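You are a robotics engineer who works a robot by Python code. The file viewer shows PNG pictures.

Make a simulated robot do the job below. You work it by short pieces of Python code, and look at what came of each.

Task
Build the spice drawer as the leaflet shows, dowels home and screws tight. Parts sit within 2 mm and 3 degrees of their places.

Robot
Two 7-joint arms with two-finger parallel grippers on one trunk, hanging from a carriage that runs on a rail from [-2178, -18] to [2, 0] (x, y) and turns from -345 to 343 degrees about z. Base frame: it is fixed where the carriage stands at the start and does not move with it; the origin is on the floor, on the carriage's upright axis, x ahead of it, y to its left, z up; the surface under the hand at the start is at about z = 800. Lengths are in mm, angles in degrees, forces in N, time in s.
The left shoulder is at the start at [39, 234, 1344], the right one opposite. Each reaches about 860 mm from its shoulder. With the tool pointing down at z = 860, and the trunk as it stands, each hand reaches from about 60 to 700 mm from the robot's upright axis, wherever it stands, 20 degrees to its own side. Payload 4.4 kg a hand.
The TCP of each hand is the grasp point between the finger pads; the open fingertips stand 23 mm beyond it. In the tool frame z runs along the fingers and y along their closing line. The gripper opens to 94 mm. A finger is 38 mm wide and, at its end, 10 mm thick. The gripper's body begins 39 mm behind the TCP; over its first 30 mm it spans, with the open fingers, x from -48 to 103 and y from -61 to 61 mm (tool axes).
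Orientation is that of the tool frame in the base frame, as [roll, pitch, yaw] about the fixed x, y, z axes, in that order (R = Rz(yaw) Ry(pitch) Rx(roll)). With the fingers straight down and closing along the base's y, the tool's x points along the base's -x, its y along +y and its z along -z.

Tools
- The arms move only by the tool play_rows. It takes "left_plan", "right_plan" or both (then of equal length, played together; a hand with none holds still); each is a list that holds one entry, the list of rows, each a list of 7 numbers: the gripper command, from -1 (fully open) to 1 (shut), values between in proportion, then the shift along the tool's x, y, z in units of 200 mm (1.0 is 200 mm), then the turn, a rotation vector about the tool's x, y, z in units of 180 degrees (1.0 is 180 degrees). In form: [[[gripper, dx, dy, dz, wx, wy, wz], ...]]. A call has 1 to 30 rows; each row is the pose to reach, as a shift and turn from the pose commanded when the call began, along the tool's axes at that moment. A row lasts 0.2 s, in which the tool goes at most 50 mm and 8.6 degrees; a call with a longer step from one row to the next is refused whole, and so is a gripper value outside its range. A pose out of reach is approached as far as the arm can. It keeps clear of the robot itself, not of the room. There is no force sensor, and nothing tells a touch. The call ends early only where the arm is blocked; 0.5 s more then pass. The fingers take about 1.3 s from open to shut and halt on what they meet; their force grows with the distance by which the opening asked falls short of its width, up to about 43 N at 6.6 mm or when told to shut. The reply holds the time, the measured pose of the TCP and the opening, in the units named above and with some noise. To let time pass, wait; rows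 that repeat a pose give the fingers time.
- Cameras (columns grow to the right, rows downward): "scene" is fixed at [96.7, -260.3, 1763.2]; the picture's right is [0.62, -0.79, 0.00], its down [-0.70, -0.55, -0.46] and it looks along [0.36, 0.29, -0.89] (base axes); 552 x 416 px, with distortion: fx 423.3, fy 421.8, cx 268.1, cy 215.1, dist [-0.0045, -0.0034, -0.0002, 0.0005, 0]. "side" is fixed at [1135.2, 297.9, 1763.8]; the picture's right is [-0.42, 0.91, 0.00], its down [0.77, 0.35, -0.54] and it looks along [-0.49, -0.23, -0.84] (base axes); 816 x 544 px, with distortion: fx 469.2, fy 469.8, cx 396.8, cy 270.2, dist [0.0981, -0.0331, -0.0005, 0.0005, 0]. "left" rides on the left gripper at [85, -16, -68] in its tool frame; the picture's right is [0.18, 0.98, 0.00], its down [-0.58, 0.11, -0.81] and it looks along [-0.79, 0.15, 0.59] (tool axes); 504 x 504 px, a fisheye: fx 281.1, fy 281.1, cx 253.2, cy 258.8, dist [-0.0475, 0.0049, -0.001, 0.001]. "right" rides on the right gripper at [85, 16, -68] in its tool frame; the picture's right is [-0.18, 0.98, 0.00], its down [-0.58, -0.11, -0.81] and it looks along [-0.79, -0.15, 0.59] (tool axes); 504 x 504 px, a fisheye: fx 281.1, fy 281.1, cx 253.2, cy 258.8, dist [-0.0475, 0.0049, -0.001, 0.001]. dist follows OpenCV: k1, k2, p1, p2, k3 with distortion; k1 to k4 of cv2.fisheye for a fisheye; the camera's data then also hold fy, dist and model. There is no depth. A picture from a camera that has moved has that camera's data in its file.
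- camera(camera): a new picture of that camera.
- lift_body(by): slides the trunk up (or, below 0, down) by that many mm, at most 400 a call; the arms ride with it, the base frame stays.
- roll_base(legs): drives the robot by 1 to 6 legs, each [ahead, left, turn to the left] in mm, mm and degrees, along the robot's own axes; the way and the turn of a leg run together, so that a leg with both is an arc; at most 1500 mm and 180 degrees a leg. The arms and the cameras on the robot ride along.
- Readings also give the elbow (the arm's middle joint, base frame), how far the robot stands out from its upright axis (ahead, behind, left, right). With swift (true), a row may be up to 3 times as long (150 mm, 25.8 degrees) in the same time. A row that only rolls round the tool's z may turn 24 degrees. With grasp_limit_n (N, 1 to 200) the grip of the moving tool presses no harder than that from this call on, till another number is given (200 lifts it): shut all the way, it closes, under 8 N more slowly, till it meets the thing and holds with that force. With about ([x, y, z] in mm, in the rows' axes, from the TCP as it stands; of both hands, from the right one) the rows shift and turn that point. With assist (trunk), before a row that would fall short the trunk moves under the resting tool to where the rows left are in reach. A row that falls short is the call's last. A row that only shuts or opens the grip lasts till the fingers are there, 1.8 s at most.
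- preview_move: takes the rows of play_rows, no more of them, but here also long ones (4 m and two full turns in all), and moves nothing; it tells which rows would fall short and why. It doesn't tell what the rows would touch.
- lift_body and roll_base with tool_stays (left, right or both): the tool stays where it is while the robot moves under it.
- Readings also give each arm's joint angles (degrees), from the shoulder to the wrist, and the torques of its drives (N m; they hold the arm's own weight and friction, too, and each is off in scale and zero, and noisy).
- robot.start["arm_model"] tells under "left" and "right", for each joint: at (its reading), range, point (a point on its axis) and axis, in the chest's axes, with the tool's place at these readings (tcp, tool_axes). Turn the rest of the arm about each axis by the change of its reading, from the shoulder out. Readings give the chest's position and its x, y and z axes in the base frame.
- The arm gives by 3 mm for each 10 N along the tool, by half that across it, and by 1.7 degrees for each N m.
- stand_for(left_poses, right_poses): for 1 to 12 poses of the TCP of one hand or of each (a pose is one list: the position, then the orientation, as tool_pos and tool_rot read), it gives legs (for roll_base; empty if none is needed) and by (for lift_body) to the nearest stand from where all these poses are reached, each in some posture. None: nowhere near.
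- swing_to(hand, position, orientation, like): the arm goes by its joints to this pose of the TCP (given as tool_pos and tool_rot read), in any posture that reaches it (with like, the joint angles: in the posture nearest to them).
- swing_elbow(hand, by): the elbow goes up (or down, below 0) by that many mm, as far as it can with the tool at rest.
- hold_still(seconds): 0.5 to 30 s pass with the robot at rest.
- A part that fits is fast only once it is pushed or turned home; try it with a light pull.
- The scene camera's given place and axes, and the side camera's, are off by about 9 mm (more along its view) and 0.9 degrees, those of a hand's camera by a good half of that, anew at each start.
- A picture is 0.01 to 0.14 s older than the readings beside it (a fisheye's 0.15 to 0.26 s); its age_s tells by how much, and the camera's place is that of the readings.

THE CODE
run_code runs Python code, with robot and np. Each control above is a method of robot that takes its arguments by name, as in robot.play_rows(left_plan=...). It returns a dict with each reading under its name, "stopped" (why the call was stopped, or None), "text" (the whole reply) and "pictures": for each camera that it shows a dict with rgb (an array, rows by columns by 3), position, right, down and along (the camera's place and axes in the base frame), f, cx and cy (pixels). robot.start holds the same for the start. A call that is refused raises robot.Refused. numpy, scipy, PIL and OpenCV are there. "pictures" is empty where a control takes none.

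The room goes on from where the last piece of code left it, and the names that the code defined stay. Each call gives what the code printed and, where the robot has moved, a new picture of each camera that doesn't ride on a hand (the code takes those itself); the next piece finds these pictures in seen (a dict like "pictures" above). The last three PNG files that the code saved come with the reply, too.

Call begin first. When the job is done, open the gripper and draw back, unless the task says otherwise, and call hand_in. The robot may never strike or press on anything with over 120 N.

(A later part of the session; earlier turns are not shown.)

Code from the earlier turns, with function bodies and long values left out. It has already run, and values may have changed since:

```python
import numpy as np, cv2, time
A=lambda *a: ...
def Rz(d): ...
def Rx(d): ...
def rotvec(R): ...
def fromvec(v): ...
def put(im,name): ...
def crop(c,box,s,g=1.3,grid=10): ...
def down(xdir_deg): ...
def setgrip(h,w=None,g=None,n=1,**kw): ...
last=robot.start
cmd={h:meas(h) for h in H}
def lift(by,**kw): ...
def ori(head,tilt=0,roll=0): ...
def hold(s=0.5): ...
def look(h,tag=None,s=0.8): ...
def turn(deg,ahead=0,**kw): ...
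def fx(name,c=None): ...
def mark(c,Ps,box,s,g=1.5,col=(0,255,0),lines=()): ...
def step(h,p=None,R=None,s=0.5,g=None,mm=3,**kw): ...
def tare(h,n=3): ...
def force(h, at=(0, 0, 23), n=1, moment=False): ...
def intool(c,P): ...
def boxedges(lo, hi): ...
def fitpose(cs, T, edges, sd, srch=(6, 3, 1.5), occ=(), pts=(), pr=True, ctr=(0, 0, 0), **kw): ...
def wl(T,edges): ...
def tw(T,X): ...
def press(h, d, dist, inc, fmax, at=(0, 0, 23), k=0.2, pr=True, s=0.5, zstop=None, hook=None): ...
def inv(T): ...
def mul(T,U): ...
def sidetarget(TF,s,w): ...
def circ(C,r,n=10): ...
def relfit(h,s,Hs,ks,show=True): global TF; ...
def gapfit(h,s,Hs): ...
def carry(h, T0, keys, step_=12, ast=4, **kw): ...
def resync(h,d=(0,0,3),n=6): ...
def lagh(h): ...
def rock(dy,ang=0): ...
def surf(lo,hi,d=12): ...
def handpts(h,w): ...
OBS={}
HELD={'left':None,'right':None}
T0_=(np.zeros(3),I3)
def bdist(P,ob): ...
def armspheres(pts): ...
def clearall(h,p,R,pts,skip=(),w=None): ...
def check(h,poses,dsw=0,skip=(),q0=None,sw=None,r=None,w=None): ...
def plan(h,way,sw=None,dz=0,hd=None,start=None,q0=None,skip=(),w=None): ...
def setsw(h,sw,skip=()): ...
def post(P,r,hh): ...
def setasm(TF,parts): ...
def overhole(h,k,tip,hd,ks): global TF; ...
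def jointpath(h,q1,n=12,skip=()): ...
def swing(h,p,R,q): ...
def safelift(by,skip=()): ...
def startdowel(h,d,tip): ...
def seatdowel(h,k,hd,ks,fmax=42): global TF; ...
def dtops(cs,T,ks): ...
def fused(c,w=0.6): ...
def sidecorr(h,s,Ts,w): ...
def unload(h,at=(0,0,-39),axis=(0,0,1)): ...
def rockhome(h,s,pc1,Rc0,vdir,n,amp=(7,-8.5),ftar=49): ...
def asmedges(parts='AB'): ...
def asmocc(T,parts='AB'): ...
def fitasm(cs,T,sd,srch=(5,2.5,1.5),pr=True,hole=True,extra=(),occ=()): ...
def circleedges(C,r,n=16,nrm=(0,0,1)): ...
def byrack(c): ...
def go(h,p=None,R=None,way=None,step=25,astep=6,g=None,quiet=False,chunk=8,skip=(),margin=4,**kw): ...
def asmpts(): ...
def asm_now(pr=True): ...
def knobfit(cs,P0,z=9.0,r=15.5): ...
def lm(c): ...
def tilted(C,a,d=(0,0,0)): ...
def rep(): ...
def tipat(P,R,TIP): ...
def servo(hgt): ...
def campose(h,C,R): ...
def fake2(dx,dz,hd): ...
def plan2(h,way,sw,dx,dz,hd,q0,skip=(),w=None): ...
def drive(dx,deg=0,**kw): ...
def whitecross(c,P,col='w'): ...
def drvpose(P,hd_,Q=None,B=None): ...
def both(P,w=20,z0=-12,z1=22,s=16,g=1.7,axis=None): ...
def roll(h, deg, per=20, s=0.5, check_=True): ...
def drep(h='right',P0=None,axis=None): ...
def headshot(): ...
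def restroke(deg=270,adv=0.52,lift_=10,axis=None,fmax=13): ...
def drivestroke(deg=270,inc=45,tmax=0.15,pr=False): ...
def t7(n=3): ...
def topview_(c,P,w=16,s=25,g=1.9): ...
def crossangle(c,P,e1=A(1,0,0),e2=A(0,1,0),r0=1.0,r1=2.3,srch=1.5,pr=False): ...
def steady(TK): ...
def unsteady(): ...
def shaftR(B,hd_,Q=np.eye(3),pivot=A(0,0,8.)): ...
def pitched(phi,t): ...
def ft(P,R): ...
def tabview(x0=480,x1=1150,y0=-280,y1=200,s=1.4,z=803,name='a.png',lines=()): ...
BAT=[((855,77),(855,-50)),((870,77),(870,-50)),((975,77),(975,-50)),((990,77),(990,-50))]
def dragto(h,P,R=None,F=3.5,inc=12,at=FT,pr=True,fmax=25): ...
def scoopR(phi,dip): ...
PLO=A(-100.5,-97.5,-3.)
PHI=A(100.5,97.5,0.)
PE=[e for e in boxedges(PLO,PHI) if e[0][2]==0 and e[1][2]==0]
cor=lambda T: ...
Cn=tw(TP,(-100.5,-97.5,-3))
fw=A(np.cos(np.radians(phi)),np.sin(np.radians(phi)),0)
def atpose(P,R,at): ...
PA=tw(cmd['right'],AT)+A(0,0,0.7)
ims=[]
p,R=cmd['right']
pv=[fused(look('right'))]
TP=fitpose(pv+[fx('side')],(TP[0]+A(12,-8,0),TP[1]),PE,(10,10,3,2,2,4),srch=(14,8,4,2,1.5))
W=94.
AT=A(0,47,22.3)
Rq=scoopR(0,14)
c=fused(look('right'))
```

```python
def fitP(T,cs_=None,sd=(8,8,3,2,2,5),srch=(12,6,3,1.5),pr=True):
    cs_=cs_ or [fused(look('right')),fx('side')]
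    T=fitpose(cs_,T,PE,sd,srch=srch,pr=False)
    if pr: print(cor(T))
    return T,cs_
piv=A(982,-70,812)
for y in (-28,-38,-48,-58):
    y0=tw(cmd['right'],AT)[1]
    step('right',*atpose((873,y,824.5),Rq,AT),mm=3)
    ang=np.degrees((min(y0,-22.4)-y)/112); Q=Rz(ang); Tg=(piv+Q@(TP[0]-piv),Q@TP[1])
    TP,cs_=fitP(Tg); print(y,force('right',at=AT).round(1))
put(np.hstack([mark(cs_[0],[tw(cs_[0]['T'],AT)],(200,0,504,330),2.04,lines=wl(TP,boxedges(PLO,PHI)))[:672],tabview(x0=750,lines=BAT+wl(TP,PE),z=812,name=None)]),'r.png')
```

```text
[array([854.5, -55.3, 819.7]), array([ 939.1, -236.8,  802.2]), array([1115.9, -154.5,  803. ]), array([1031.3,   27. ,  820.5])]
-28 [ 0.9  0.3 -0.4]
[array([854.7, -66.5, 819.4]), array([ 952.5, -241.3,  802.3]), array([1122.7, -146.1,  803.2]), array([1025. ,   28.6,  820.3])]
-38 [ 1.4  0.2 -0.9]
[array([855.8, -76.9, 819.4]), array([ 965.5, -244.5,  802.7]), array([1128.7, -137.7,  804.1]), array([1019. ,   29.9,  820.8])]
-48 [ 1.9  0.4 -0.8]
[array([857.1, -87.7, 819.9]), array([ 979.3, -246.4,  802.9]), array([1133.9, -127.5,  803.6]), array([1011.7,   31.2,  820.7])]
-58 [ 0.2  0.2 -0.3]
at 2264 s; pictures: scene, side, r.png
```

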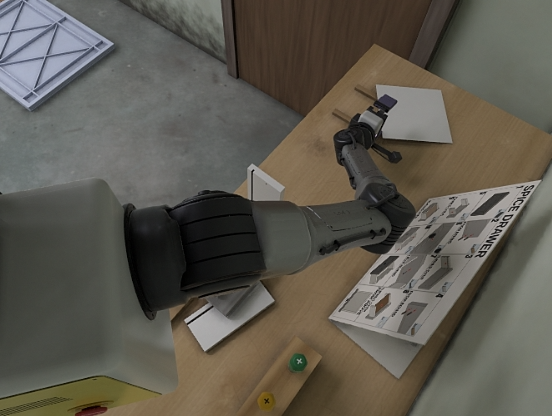

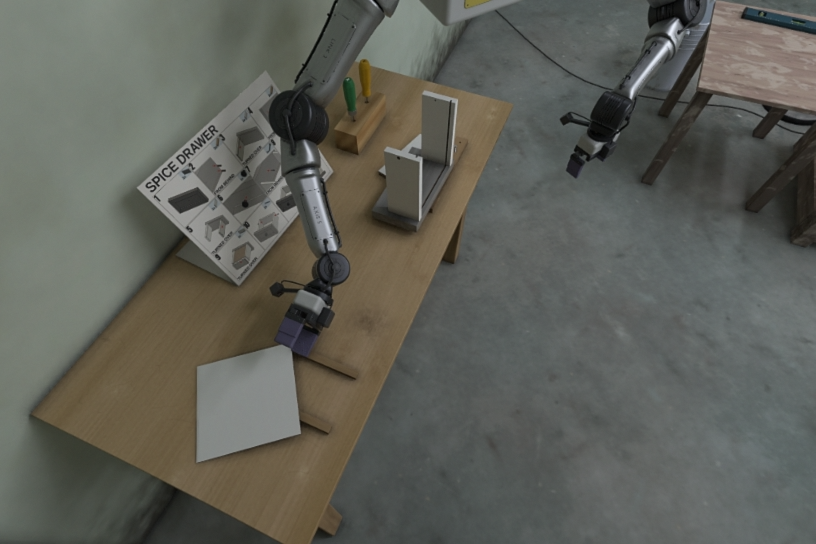

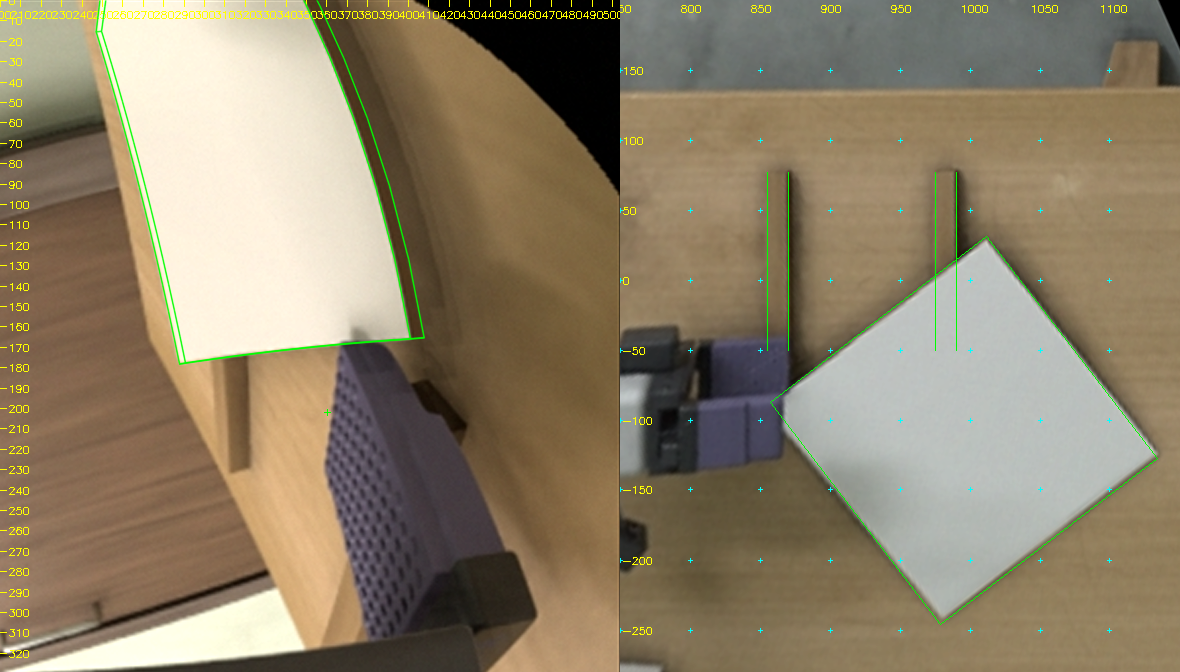

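```python
step('right',*atpose((873,-66,824.5),Rq,AT),mm=3)
Q=Rz(3.8); TP,cs_=fitP((piv+Q@(TP[0]-piv),Q@TP[1])); OBS['bottom']=(TP,PLO,PHI)
step('right',*atpose((868,-58,826),Rq,AT),mm=3)
go('right',*atpose((842,-60,830),Rq,AT),step=8,skip=('bottom','bat1'))
Cn=tw(TP,(-100.5,-97.5,-3)); print(Cn)
go('right',*atpose((Cn[0]-10,Cn[1]-2,828),Rq,AT),step=8,skip=('bottom','bat1'))
go('right',*atpose((Cn[0]-10,Cn[1]-2,817),Rq,AT),step=5,skip=('bottom','bat1','table'),margin=1)
tare('right')
log=press('right',A(0,0,-1),10,1,1.5,at=AT,k=0,hook=lambda:tw(cmd['right'],AT).round(1))
c=fused(look('right')); TP,_=fitP(TP,[c,fx('side')],sd=(2,2,1,0.5,0.5,1),srch=(4,2,1.5))
put(mark(c,[tw(c['T'],AT)],(280,100,460,320),4.5,lines=wl(TP,boxedges(PLO,PHI))),'r.png')
```

```text
[array([859. , -95.8, 819.6]), array([ 989.9, -247.4,  802.8]), array([1137.5, -119.9,  803.6]), array([1006.5,   31.6,  820.5])]
R [831.7 -60.1 881.9] err [-0.  -0.1  0.9] rerr [-0.  -0.1 -0.1] open 93.8 q [  8  56 -32  69 -36 -49  27] sw 88 elb [ 480 -257 1093]
[858.82 -95.63 816.66]
R [838.7 -97.5 878.9] err [ 0.2  0.1 -0.1] rerr [-0.  -0.1  0. ] open 93.8 q [  4  58 -30  67 -37 -46  32] sw 93 elb [ 475 -273 1105]
R [838.3 -97.6 867.2] err [-0.2  0.  -0.8] rerr [-0.  -0.2  0. ] open 93.8 q [  5  56 -31  64 -39 -45  34] sw 92 elb [ 472 -263 1094]
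 1.0 cmd [838.5 -97.6 867. ] at [839.2 -96.2 867.2] F [ 1.2 -0.1 -0.9] [848.8 -97.6 816. ]
 2.0 cmd [838.5 -97.6 866. ] at [838.2 -97.8 864.8] F [-1.1 -0.   0.8] [848.8 -97.6 815. ]
 3.0 cmd [838.5 -97.6 865. ] at [838.8 -96.4 864.7] F [-0.  0. -0.] [848.8 -97.6 814. ]
 4.0 cmd [838.5 -97.6 864. ] at [838.3 -97.3 863.8] F [ 0.  -0.2  0. ] [848.8 -97.6 813. ]
 5.0 cmd [838.5 -97.6 863. ] at [839.7 -98.1 861.2] F [-0.1 -0.1 -0.2] [848.8 -97.6 812. ]
 6.0 cmd [838.5 -97.6 862. ] at [838.8 -97.7 861.7] F [-0.3 -0.1  0.3] [848.8 -97.6 811. ]
 7.0 cmd [838.5 -97.6 861. ] at [838.9 -97.8 861.4] F [-0.9 -0.4  2.4] [848.8 -97.6 810. ]
[array([859.1, -96. , 819.3]), array([ 990. , -247.7,  802.8]), array([1137.7, -120.4,  803.3]), array([1006.8,   31.3,  819.8])]
at 2281 s; pictures: scene, side, r.png
```

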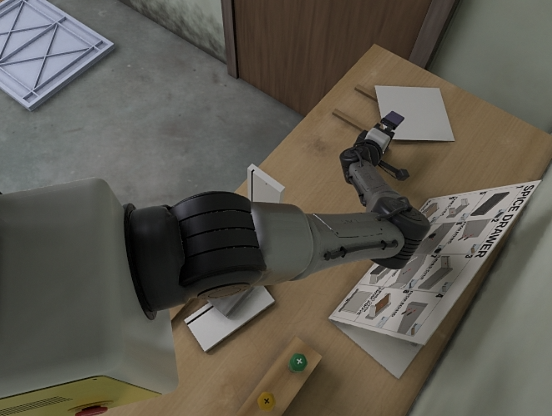

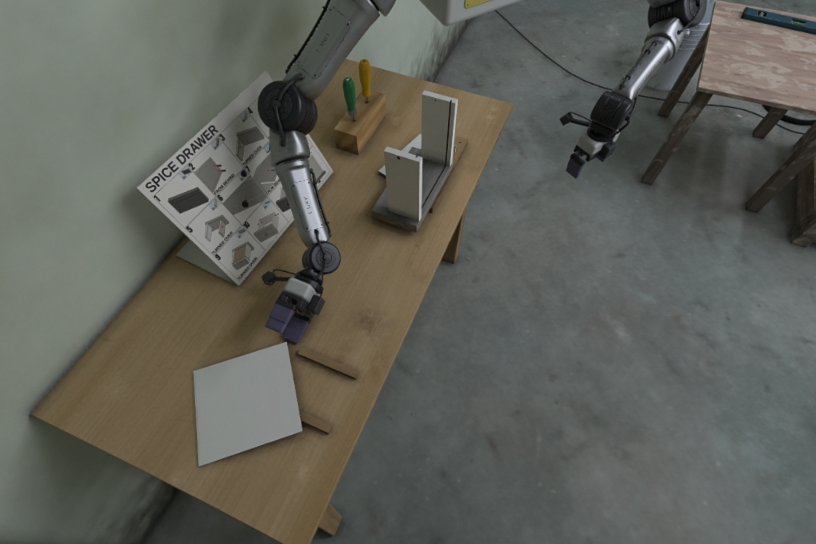

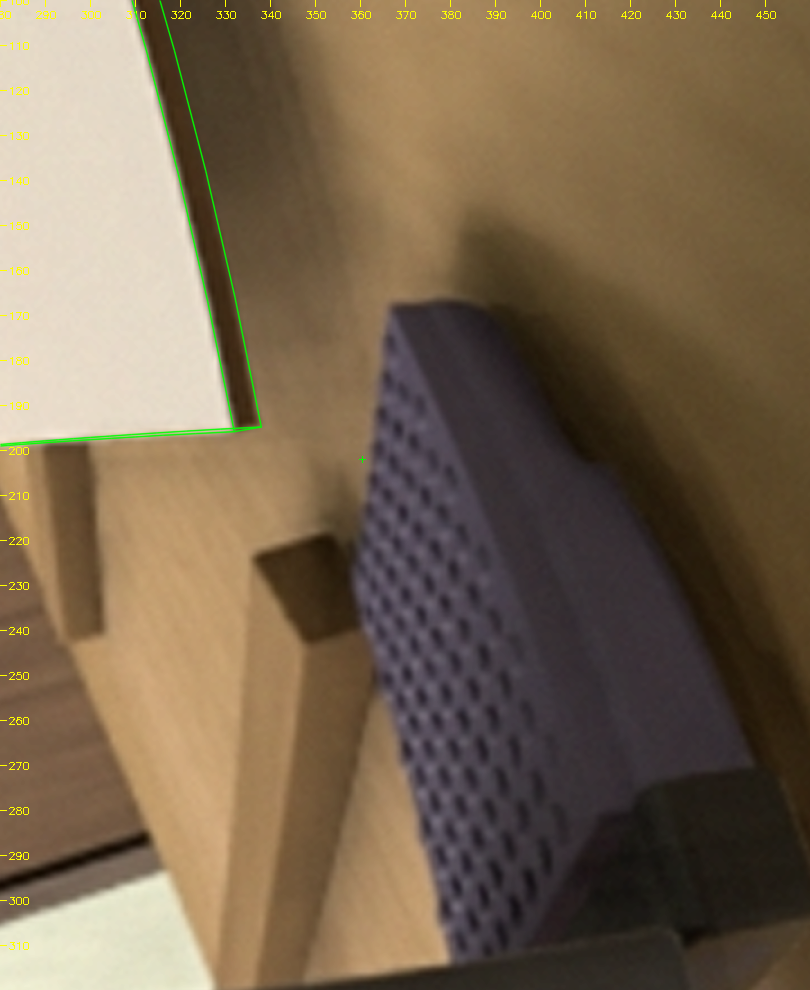

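```python
step('right',*atpose((849,-97.6,811.3),Rq,AT))
step('right',*atpose((879.5,-97.6,811.3),Rq,AT),mm=4); print(force('right',at=AT).round(1))
ims=[crop(look('right'),(180,60,460,320),2,1.4)]
for w in (80,60,40,22):
    setgrip('right',w)
    if w in(60,22): ims.append(crop(look('right'),(180,60,460,320),2,1.4))
put(np.hstack(ims),'r.png')
```

```text
[ 0.7  0.1 -0.4]
R [868.5 -98.1 861.6] err [-0.7 -0.5 -0.7] rerr [-0.  -0.1  0. ] open 80.0 q [ 12  53 -32  54 -44 -38  35] sw 87 elb [ 482 -232 1087]
R [868.3 -98.1 861.4] err [-0.9 -0.5 -0.9] rerr [-0.  -0.1  0. ] open 60.1 q [ 12  53 -32  54 -44 -38  35] sw 87 elb [ 480 -236 1085]
R [868.5 -96.3 860.5] err [-0.7  1.3 -1.8] rerr [-0.1 -0.1  0. ] open 40.3 q [ 12  53 -32  54 -44 -38  35] sw 87 elb [ 480 -236 1086]
R [868.5 -96.6 860.7] err [-0.7  1.  -1.6] rerr [-0.1 -0.1  0. ] open 22.3 q [ 12  53 -32  54 -44 -38  35] sw 87 elb [ 479 -233 1088]
at 2290 s; pictures: scene, side, r.png
```

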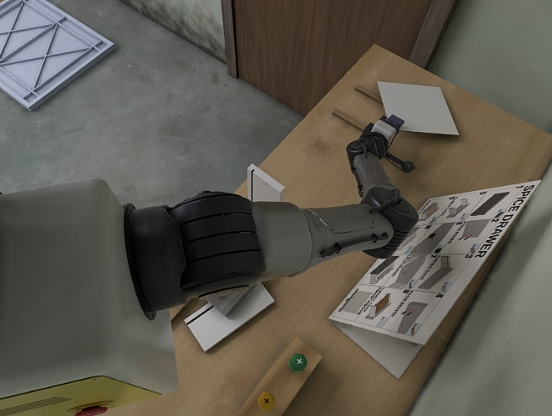

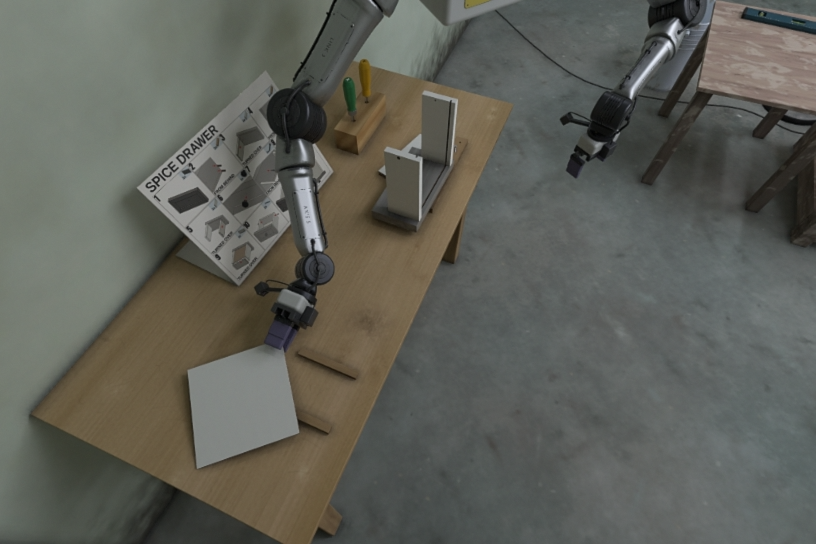

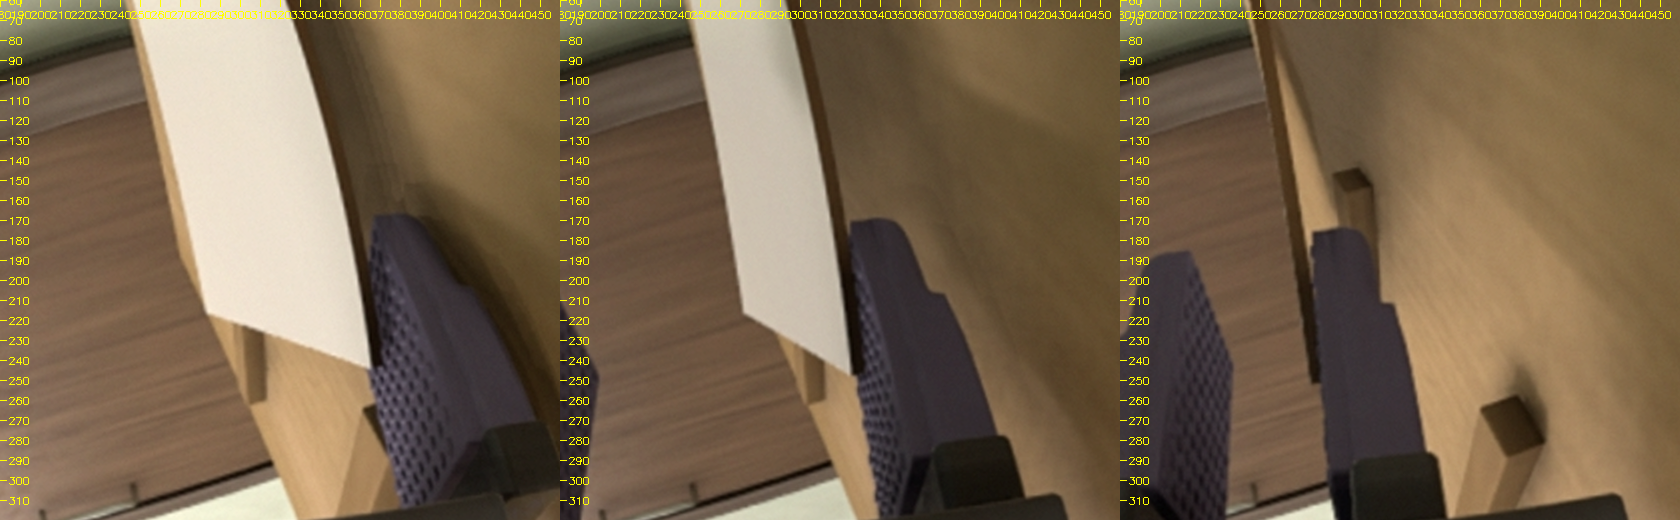

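```python
p,R=cmd['right']; Pc=p+R@A(0,11,8)
R2=Rx(5)@scoopR(0,12)
print((R2@A(1,0,0)).round(2))
step('right',Pc+A(0,0,3)-R2@A(0,11,8),R2)
setgrip('right',10); setgrip('right',g=1,grasp_limit_n=200); hold(0.5)
c=fused(look('right')); print(force('right',at=(0,0,15),moment=True).round(2))
# panel in the tool frame: white face is -y
a=np.radians(40.8); exl=A(np.cos(a),0,np.sin(a)); eyl=A(-np.sin(a),0,np.cos(a)); Rl=np.stack([exl,eyl,np.cross(exl,eyl)],1); print(Rl.round(2))
HP=(A(-1.5,-1.5,1.5)-Rl@A(-100.5,-97.5,0),Rl)
TP,cs_=fitP(mul(c['T'],HP),[c,fx('side')],sd=(6,6,2,1,1,3)); HP=mul(inv(c['T']),TP); print(tw(HP,(-100.5,-97.5,0)).round(1),HP[1].round(3))
put(np.hstack([mark(c,[],(100,0,400,330),2.04,lines=wl(TP,boxedges(PLO,PHI)))[:672],mark(cs_[1],[],(170,300,394,524),3,lines=wl(TP,PE))]),'r.png')
```

```text
[ 0.   -1.   -0.09]
R [868.3 -98.  864.4] err [-0.5  0.7 -0.7] rerr [-0.1 -0.1  0.1] open 10.6 q [ 11  53 -30  54 -49 -38  43] sw 87 elb [ 475 -235 1082]
R [868.5 -97.5 863.1] err [-0.3  1.2 -2. ] rerr [-0.1 -0.   0.1] open 2.2 q [ 11  53 -30  54 -48 -38  43] sw 87 elb [ 475 -235 1082]
[-1.5  -0.98  0.09  0.03  0.17  0.2 ]
[[ 0.76 -0.65  0.  ]
 [ 0.    0.   -1.  ]
 [ 0.65  0.76  0.  ]]
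[array([871.1, -98.1, 865.6]), array([ 997.3, -249.2,  825. ]), array([1143. , -121.5,  802.6]), array([1016.7,   29.6,  843.1])]
[-0.6 -1.2  2. ] [[ 0.77 -0.64 -0.01]
 [ 0.    0.01 -1.  ]
 [ 0.64  0.77  0.01]]
at 2294 s; pictures: scene, side, r.png
```

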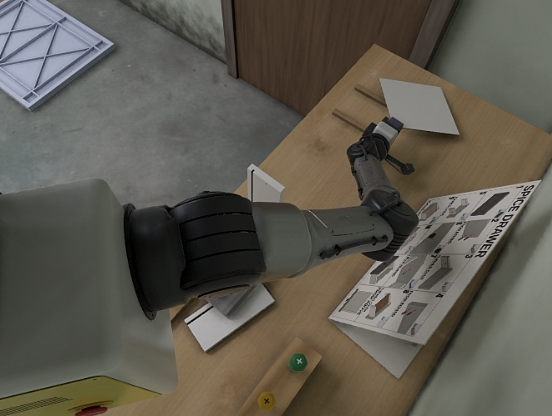

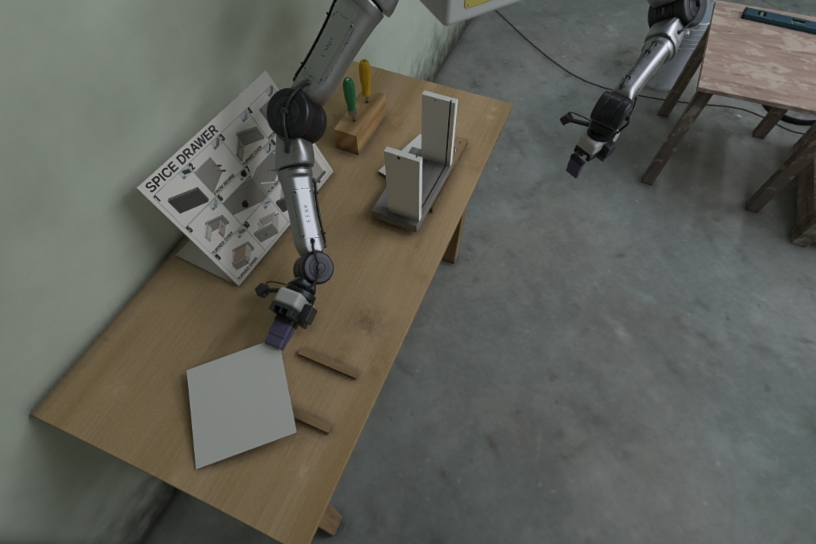

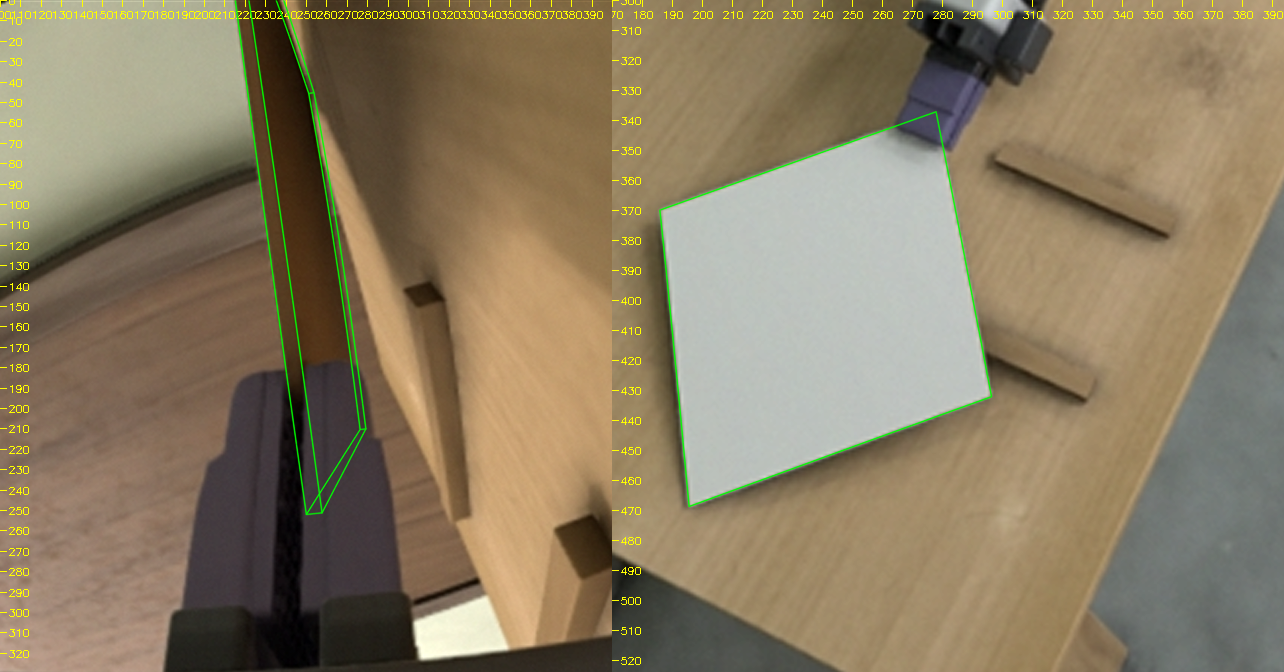

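```python
del OBS['bottom']
HELD['right']=tw(HP,surf(PLO,PHI,20))
p,R=cmd['right']; step('right',p+A(0,0,12),R,mm=3); go('right',p+A(-5,0,40),scoopR(0,12),step=10,skip=('table','bat2'))
c=fused(look('right')); T_,_=fitP(mul(c['T'],HP),[c,fx('side')],sd=(3,3,3,1,1,2)); print(tw(mul(inv(c['T']),T_),(-100.5,-97.5,0)).round(1))
safelift(150)
go('right',A(800,-70,1055),scoopR(0,45),step=15,astep=4)
safelift(90)
go('right',A(690,-50,1120),scoopR(0,80),step=15,astep=4)
c=fused(look('right')); T_,_=fitP(mul(c['T'],HP),[c,fx('side')],sd=(3,3,3,1,1,2)); print(tw(mul(inv(c['T']),T_),(-100.5,-97.5,0)).round(1))
```

```text
R [863.  -97.9 905.8] err [-0.8  0.8  0.7] rerr [-0.1 -0.3  0. ] open 2.2 q [  8  59 -31  65 -37 -44  32] sw 92 elb [ 485 -267 1113]
[array([866. , -97. , 905.8]), array([ 991.9, -251.5,  879.4]), array([1138.1, -126.7,  846.6]), array([1012.3,   27.7,  873. ])]
[-1.3 -1.1  2.1]
L [ 46.3 381.5 965.3] err [-1.8  0.8 -1.3] rerr [ 0.1  0.1 -0. ] open 94.1 q [ 29  45 -75 112  40 -78  74] sw 74 elb [-265  444 1218]
R [ 863.3  -97.8 1054.6] err [-0.5  0.9 -0.5] rerr [-0.  -0.2  0. ] open 2.2 q [  8  60 -32  65 -37 -45  32] sw 93 elb [ 487 -265 1266]
R [ 798.8  -69.8 1054.2] err [-1.2  0.2 -0.8] rerr [-0.  -0.4  0. ] open 2.2 q [  9  71 -38  84  19 -48   0] sw 100 elb [ 507 -292 1331]
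L [  46.2  381.4 1055. ] err [-1.9  0.7 -1.6] rerr [-0.1  0.1 -0. ] open 94.1 q [ 29  45 -75 112  40 -78  74] sw 74 elb [-261  442 1310]
R [ 798.1  -69.8 1143.8] err [-1.9  0.2 -1.2] rerr [ 0.1 -0.3  0.1] open 2.2 q [ 10  71 -38  84  19 -48   0] sw 100 elb [ 509 -292 1422]
R [ 689.7  -48.6 1119.5] err [-0.3  1.4 -0.5] rerr [ 0.1 -0.4  0.1] open 2.2 q [ 11  74 -40  92  60 -59 -19] sw 101 elb [ 514 -298 1434]
[array([ 690.6,  -49.1, 1120.6]), array([ 713.6, -203.1,  993.5]), array([741.4, -77.9, 846.7]), array([718.4,  76.2, 973.8])]
[-1.4 -0.8 -0.7]
at 2308 s; pictures: scene, side
```

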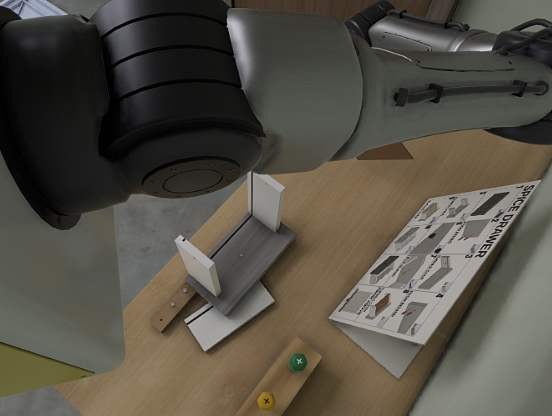

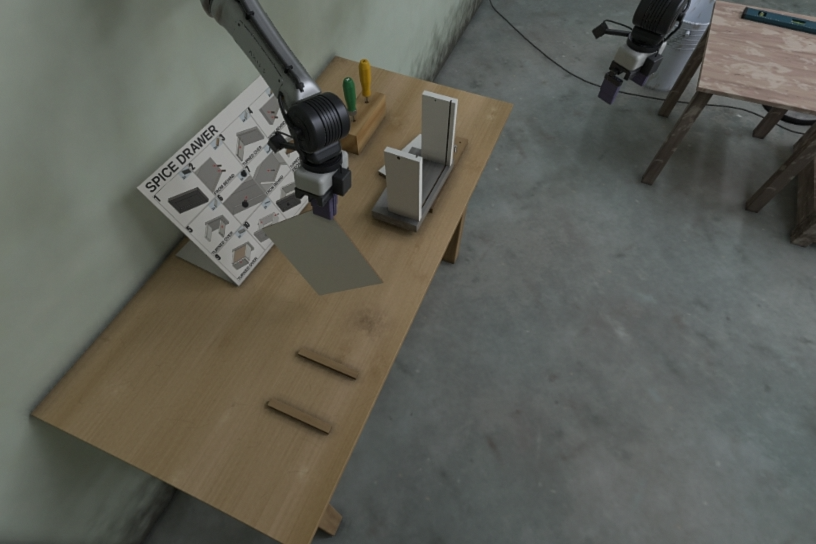

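```python
Rst=np.stack([A(0,-1,0),A(0,0,-1),A(1,0,0)],1)
Tc=mul(cmd['right'],HP)
Rmid=Tc[1]@fromvec(rotvec(Tc[1].T@Rst)*0.5)
Tc=carry('right',Tc,[(A(650,-60,955),Rmid)],step_=12)
safelift(-30)
Tc=mul(cmd['right'],HP)
Tc=carry('right',Tc,[(A(610,-60,897.5+14),Rst)],step_=12)
c=fused(look('right')); T_,cs_=fitP(mul(c['T'],HP),[c,fx('side'),fx('scene')],sd=(3,3,3,2,1,1)); print(tw(mul(inv(c['T']),T_),(-100.5,-97.5,0)).round(1))
put(mark(c,[],(0,0,504,400),2,lines=wl(T_,boxedges(PLO,PHI))),'r.png')
```

```text
R [ 636.1    0.7 1081.5] err [-1.2 -0.5 -1. ] rerr [-0.1 -0.4  0.1] open 2.2 q [ 23  58 -48  87  49 -88 -14] sw 85 elb [ 508 -221 1360]
right held-table 0.13374630815962973
Traceback (most recent call last):
  File "code205", line 5, in <module>
    safelift(-30)
    ~~~~~~~~^^^^^
  File "code84", line 7, in safelift
    if min(o.values())<10 and by<0: print(h,min(o,key=o.get),min(o.values())); raise Stop('lift clearance')
                                                                               ^^^^^^^^^^^^^^^^^^^^^^^^^^^^
Stop: lift clearance
at 2310 s; pictures: scene, side
```

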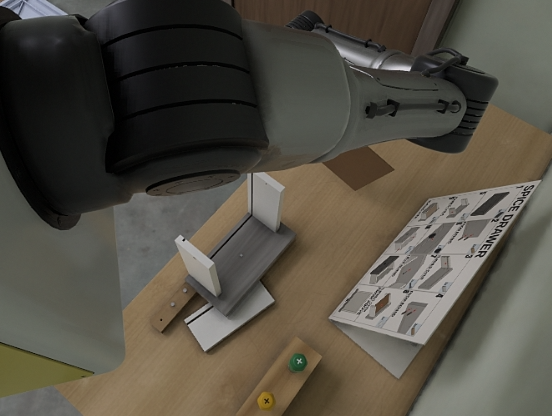

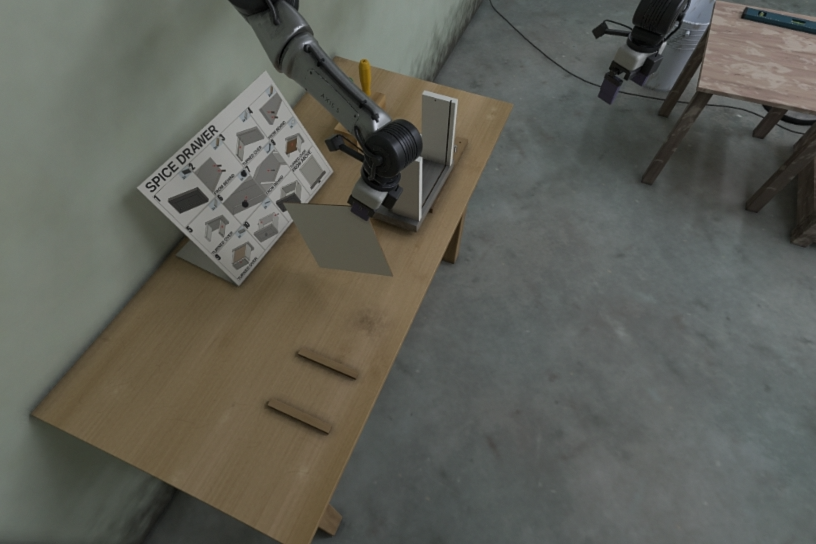

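```python
lift(-35,tool_stays='right')
Tc=mul(cmd['right'],HP)
Tc=carry('right',Tc,[(A(610,-60,897.5+14),Rst)],step_=12)
c=fused(look('right')); T_,cs_=fitP(mul(c['T'],HP),[c,fx('side'),fx('scene')],sd=(3,3,3,2,1,1)); print(tw(mul(inv(c['T']),T_),(-100.5,-97.5,0)).round(1))
put(mark(c,[],(0,0,504,400),2,lines=wl(T_,boxedges(PLO,PHI))),'r.png')
```

```text
L [  47.6  382.6 1019.8] err [-0.5  1.9 -1.8] rerr [ 0.1  0.1 -0. ] open 94.1 q [ 29  45 -75 112  40 -78  74] sw 74 elb [-265  443 1273]
R [ 636.8    1.8 1081.1] err [-0.5  0.6 -1.4] rerr [-0.  -0.4 -0. ] open 2.2 q [ 24  61 -47  92  51 -91 -13] sw 86 elb [ 518 -232 1346]
R [ 608.3   42.1 1010.7] err [-0.5  0.8 -0.3] rerr [ 0.3 -0.2  0.2] open 2.2 q [  32   42  -57   69   44 -104  -16] sw 77 elb [ 495 -126 1279]
[array([ 609.7,   42.7, 1010.5]), array([ 611.1, -158.3, 1005.7]), array([ 625.9, -153.6,  811.3]), array([624.4,  47.4, 816.1])]
[-0.9 -1.1 -0.6]
at 2313 s; pictures: scene, side, r.png
```

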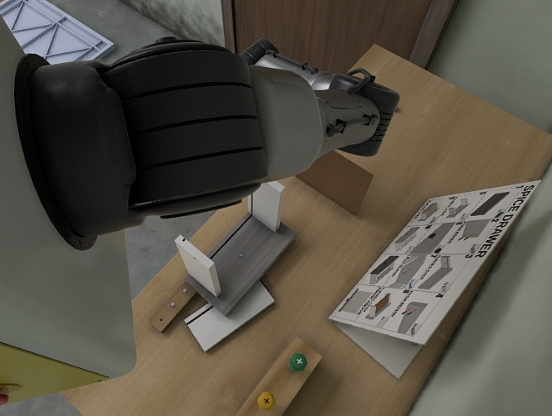

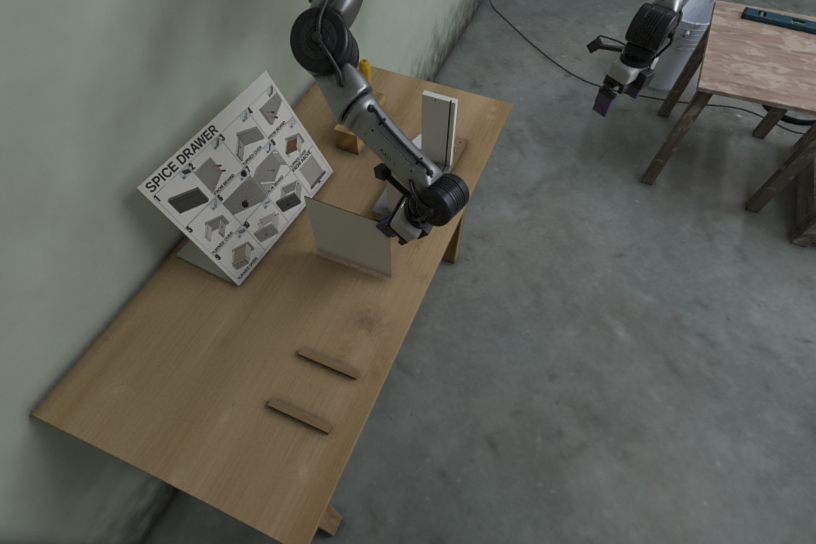

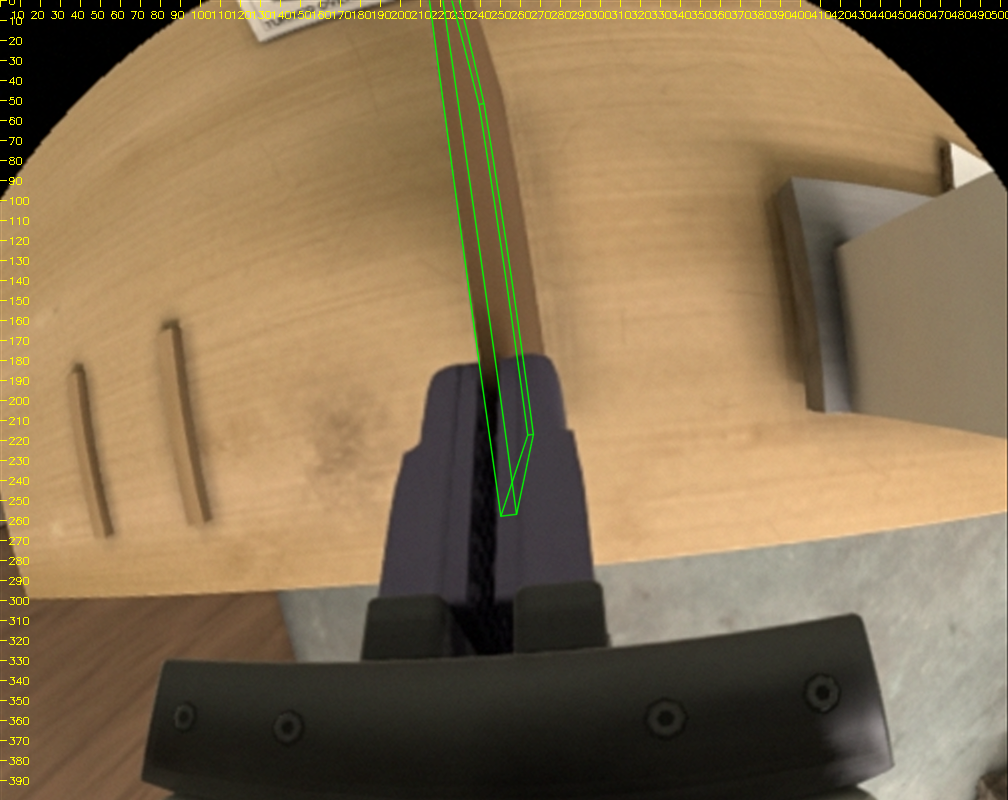

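```python
tare('right')
log=press('right',A(0,0,-1),20,2,2.5,at=(0,0,100),k=0.0,hook=lambda:mul(cmd['right'],HP)[0].round(1))
c=fused(look('right')); T_=mul(c['T'],HP); print(cor(T_))
s_=fx('side'); sc_=fx('scene')
put(np.hstack([mark(c,[],(150,0,350,300),2.2,lines=wl(T_,boxedges(PLO,PHI))),mark(s_,[],(290,180,422,312),5,lines=wl(T_,PE)),mark(sc_,[],(280,110,412,242),5,lines=wl(T_,PE))]),'r.png')
```

```text
2.0 cmd [ 608.8   41.3 1009. ] at [ 608.4   42.2 1007.7] F [0.1 0.5 0.5] [610.  -60.  909.5]
 4.0 cmd [ 608.8   41.3 1007. ] at [ 608.3   42.5 1005.5] F [-0.   0.4  0.1] [610.  -60.  907.5]
 6.0 cmd [ 608.8   41.3 1005. ] at [ 607.9   41.2 1004.1] F [0.1 0.1 0.4] [610.  -60.  905.5]
 8.0 cmd [ 608.8   41.3 1003. ] at [ 608.3   41.6 1001.5] F [-0.1 -0.  -0.1] [610.  -60.  903.5]
10.0 cmd [ 608.8   41.3 1001. ] at [ 608.1   40.2 1000.3] F [ 0.1  0.1 -0.2] [610.  -60.  901.5]
12.0 cmd [608.8  41.3 999. ] at [607.8  41.6 997.1] F [-0.1 -0.1  0.2] [610.  -60.  899.5]
14.0 cmd [608.8  41.3 997. ] at [607.3  41.  997.9] F [-0.5  0.2  5.1] [610.  -60.  897.5]
[array([609.9,  40.3, 995.5]), array([ 610.6, -160.7,  995.9]), array([ 611.1, -161.1,  800.9]), array([610.4,  39.9, 800.5])]
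at 2323 s; pictures: scene, side, r.png
```

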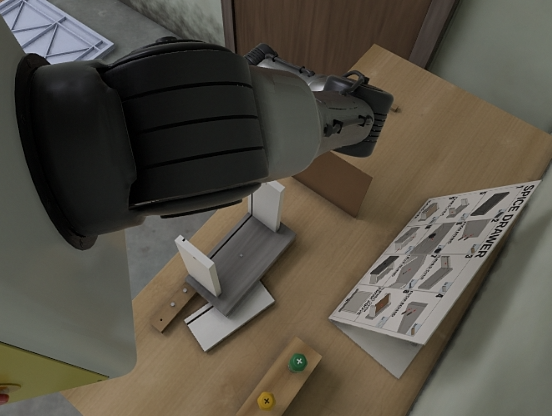

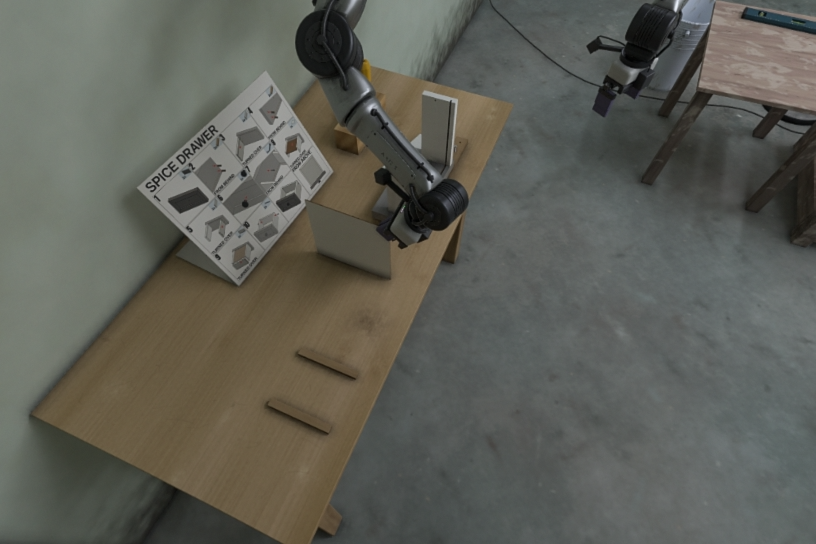

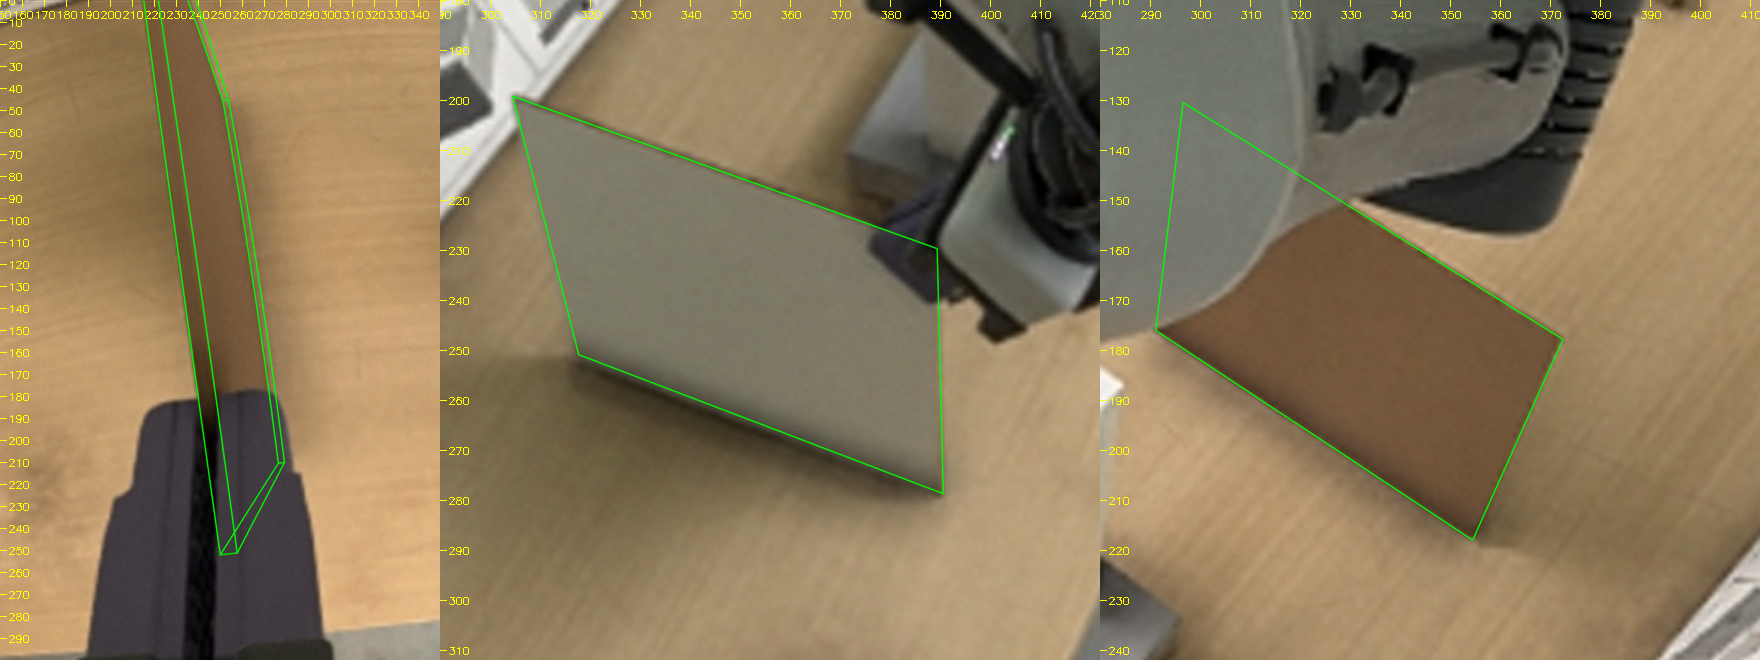

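```python
step('right',cmd['right'][0]+A(0,0,1.8))
TPs=(A(610.4,-60.3,897.5),Rst); HELD['right']=None
setgrip('right',9)
xg=cmd['right'][0][0]
go('right',way=[(A(xg,30,990),ori(270,36)),(A(xg,12,987),ori(270,20)),(A(xg,-25,985),ori(270,3)),(A(xg,-60.3,985),ori(270,0))],step=8,astep=4)
c=fused(look('right')); im1=mark(c,[],(150,0,350,330),2,lines=wl(TPs,boxedges(PLO,PHI)))
setgrip('right',g=1,grasp_limit_n=200); hold(0.5)
c=fused(look('right')); s_=fx('side')
put(np.hstack([im1,mark(c,[],(150,0,350,330),2,lines=wl(TPs,boxedges(PLO,PHI))),mark(s_,[],(290,180,422,312),5,lines=wl(TPs,PE))]),'r.png')
```

```text
R [607.6  41.3 997.3] err [-1.2 -0.  -1.5] rerr [-0.  -0.2  0.3] open 8.6 q [  32   41  -57   66   43 -103  -17] sw 77 elb [ 493 -120 1276]
R [608.6 -61.4 983.8] err [-0.2 -1.1 -1.2] rerr [-0.3 -0.4 -0.1] open 8.6 q [  3  64 -41  87  60 -56 -21] sw 101 elb [ 489 -291 1343]
R [608.8 -61.2 983.8] err [-0.  -0.9 -1.2] rerr [-0.3 -0.4 -0.1] open 2.8 q [  3  64 -41  87  60 -56 -21] sw 101 elb [ 488 -290 1344]
at 2332 s; pictures: scene, side, r.png
```

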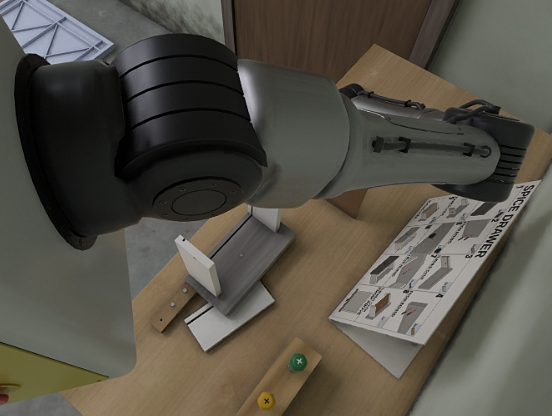

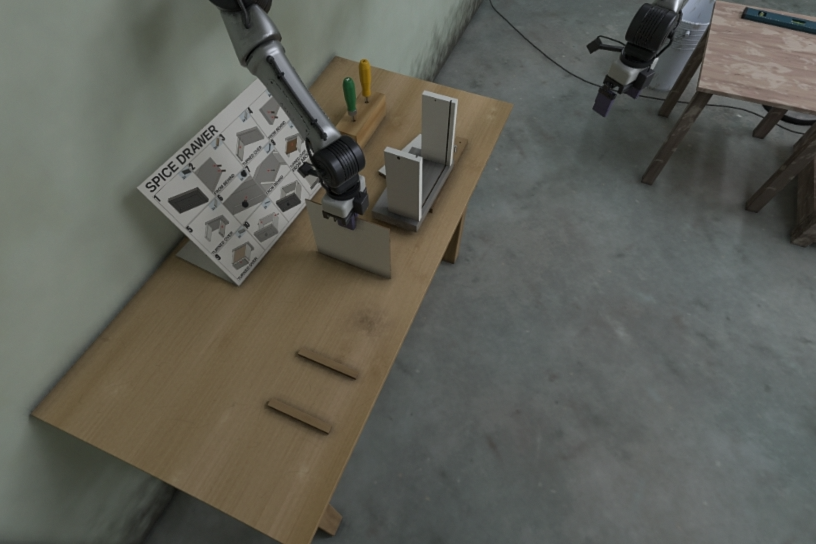

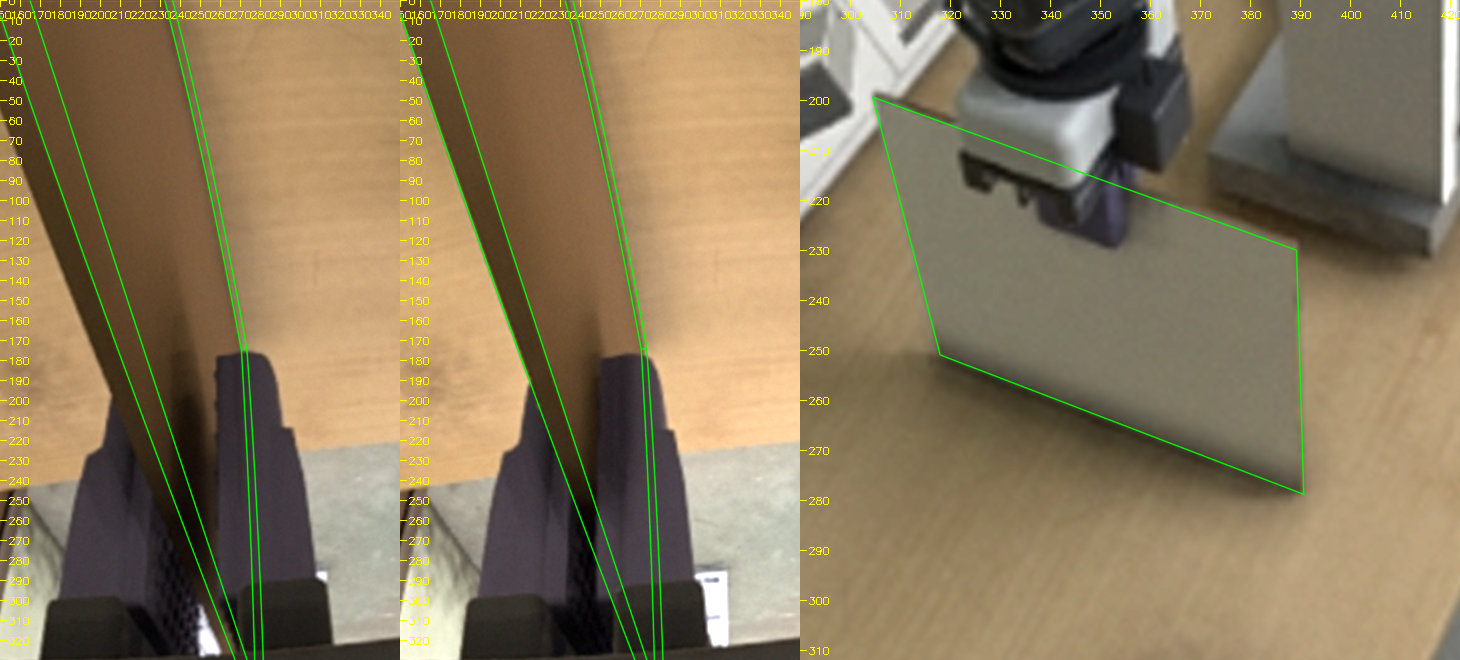

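```python
HP=(A(0,-1.5,87.0),np.stack([A(1,0,0),A(0,0,1),A(0,-1,0)],1)); print(mul(c['T'],HP)[0],TPs[0], mul(c['T'],HP)[1].round(2))
HELD['right']=tw(HP,surf(PLO,PHI,20))
p,R=cmd['right']; step('right',p+A(0,0,10),R,mm=3)
go('right',p+A(0,30,60),down(260),step=12,skip=('table',))
safelift(110)
go('right',way=[(A(590,120,1240),down(230)),(A(450,360,1270),down(212))],step=20)
turn(-32)
drive(-140)
resync('right',n=4); resync('left',n=4)
```

```text
[610.82 -60.85 897.46] [610.4 -60.3 897.5] [[-0.    0.01  1.  ]
 [-1.   -0.   -0.  ]
 [ 0.   -1.    0.01]]
R [ 608.4  -31.2 1045. ] err [-0.4 -0.9  0. ] rerr [ 0.1 -0.2  0.3] open 2.6 q [  5  68 -38  96  62 -64  -7] sw 97 elb [ 498 -296 1365]
L [  45.1  381.7 1128.9] err [-3.   1.  -2.7] rerr [0. 0. 0.] open 94.1 q [ 29  45 -75 112  40 -78  74] sw 74 elb [-261  440 1378]
R [ 608.5  -31.5 1154.7] err [-0.3 -1.2 -0.3] rerr [ 0.1 -0.2  0.4] open 2.6 q [  6  68 -38  96  62 -63  -7] sw 97 elb [ 499 -293 1475]
R [ 448.5  360.4 1267.2] err [-1.5  0.4 -2.8] rerr [-0.1  0.   0.2] open 2.6 q [  43   17  -46   82   41 -103   60] sw 43 elb [ 445   40 1381]
['time: 2344.2', 'trunk travel left (down, up): [-766.0, 4.0]', 'robot x, y, heading: [-4.1, 1.6, 19.6]', 'stands out: [617.0, 94.0, 551.0, 408.0]', 'chest position: [-2.0, -0.1, 1628.3]', 'chest axes: [[0.9401, 0.341, -0.0001], [-0.341, 0.9401, 0.0001], [0.0001, -0.0001, 1.0]]']
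L [ 239.8  298.5 1129.8] err [0. 0. 0.] rerr [0. 0. 0.] open 94.1 q [ 29  45 -75 112  40 -78  74] sw 74 elb [  11  511 1381]
R [ 570.    68.5 1267.8] err [0. 0. 0.] rerr [0. 0. 0.] open 2.6 q [  43   17  -46   82   41 -103   60] sw 43 elb [ 396 -202 1380]
['time: 2346.5', 'trunk travel left (down, up): [-766.0, 4.0]', 'robot x, y, heading: [-144.3, 0.7, 20.0]', 'stands out: [617.0, 94.0, 551.0, 408.0]', 'chest position: [-142.9, -0.6, 1628.2]', 'chest axes: [[0.9398, 0.3418, -0.0001], [-0.3418, 0.9398, 0.0001], [0.0001, 0.0, 1.0]]']
L [  97.7  297.2 1130.2] err [0. 0. 0.] rerr [0. 0. 0.] open 94.1 q [ 29  45 -75 112  40 -78  74] sw 74 elb [-129  512 1382]
R [ 429.4   69.5 1267. ] err [0. 0. 0.] rerr [0. 0. 0.] open 2.6 q [  43   17  -46   82   41 -103   60] sw 43 elb [ 254 -200 1379]
resync [-0.55 -1.08  1.24 -0.01  0.01 -0.03] [0.35 0.42 0.66]
resync [ 1.06  1.59 -0.07  0.03  0.03  0.05] [0.27 0.72 0.37]
at 2355 s; pictures: scene, side
```

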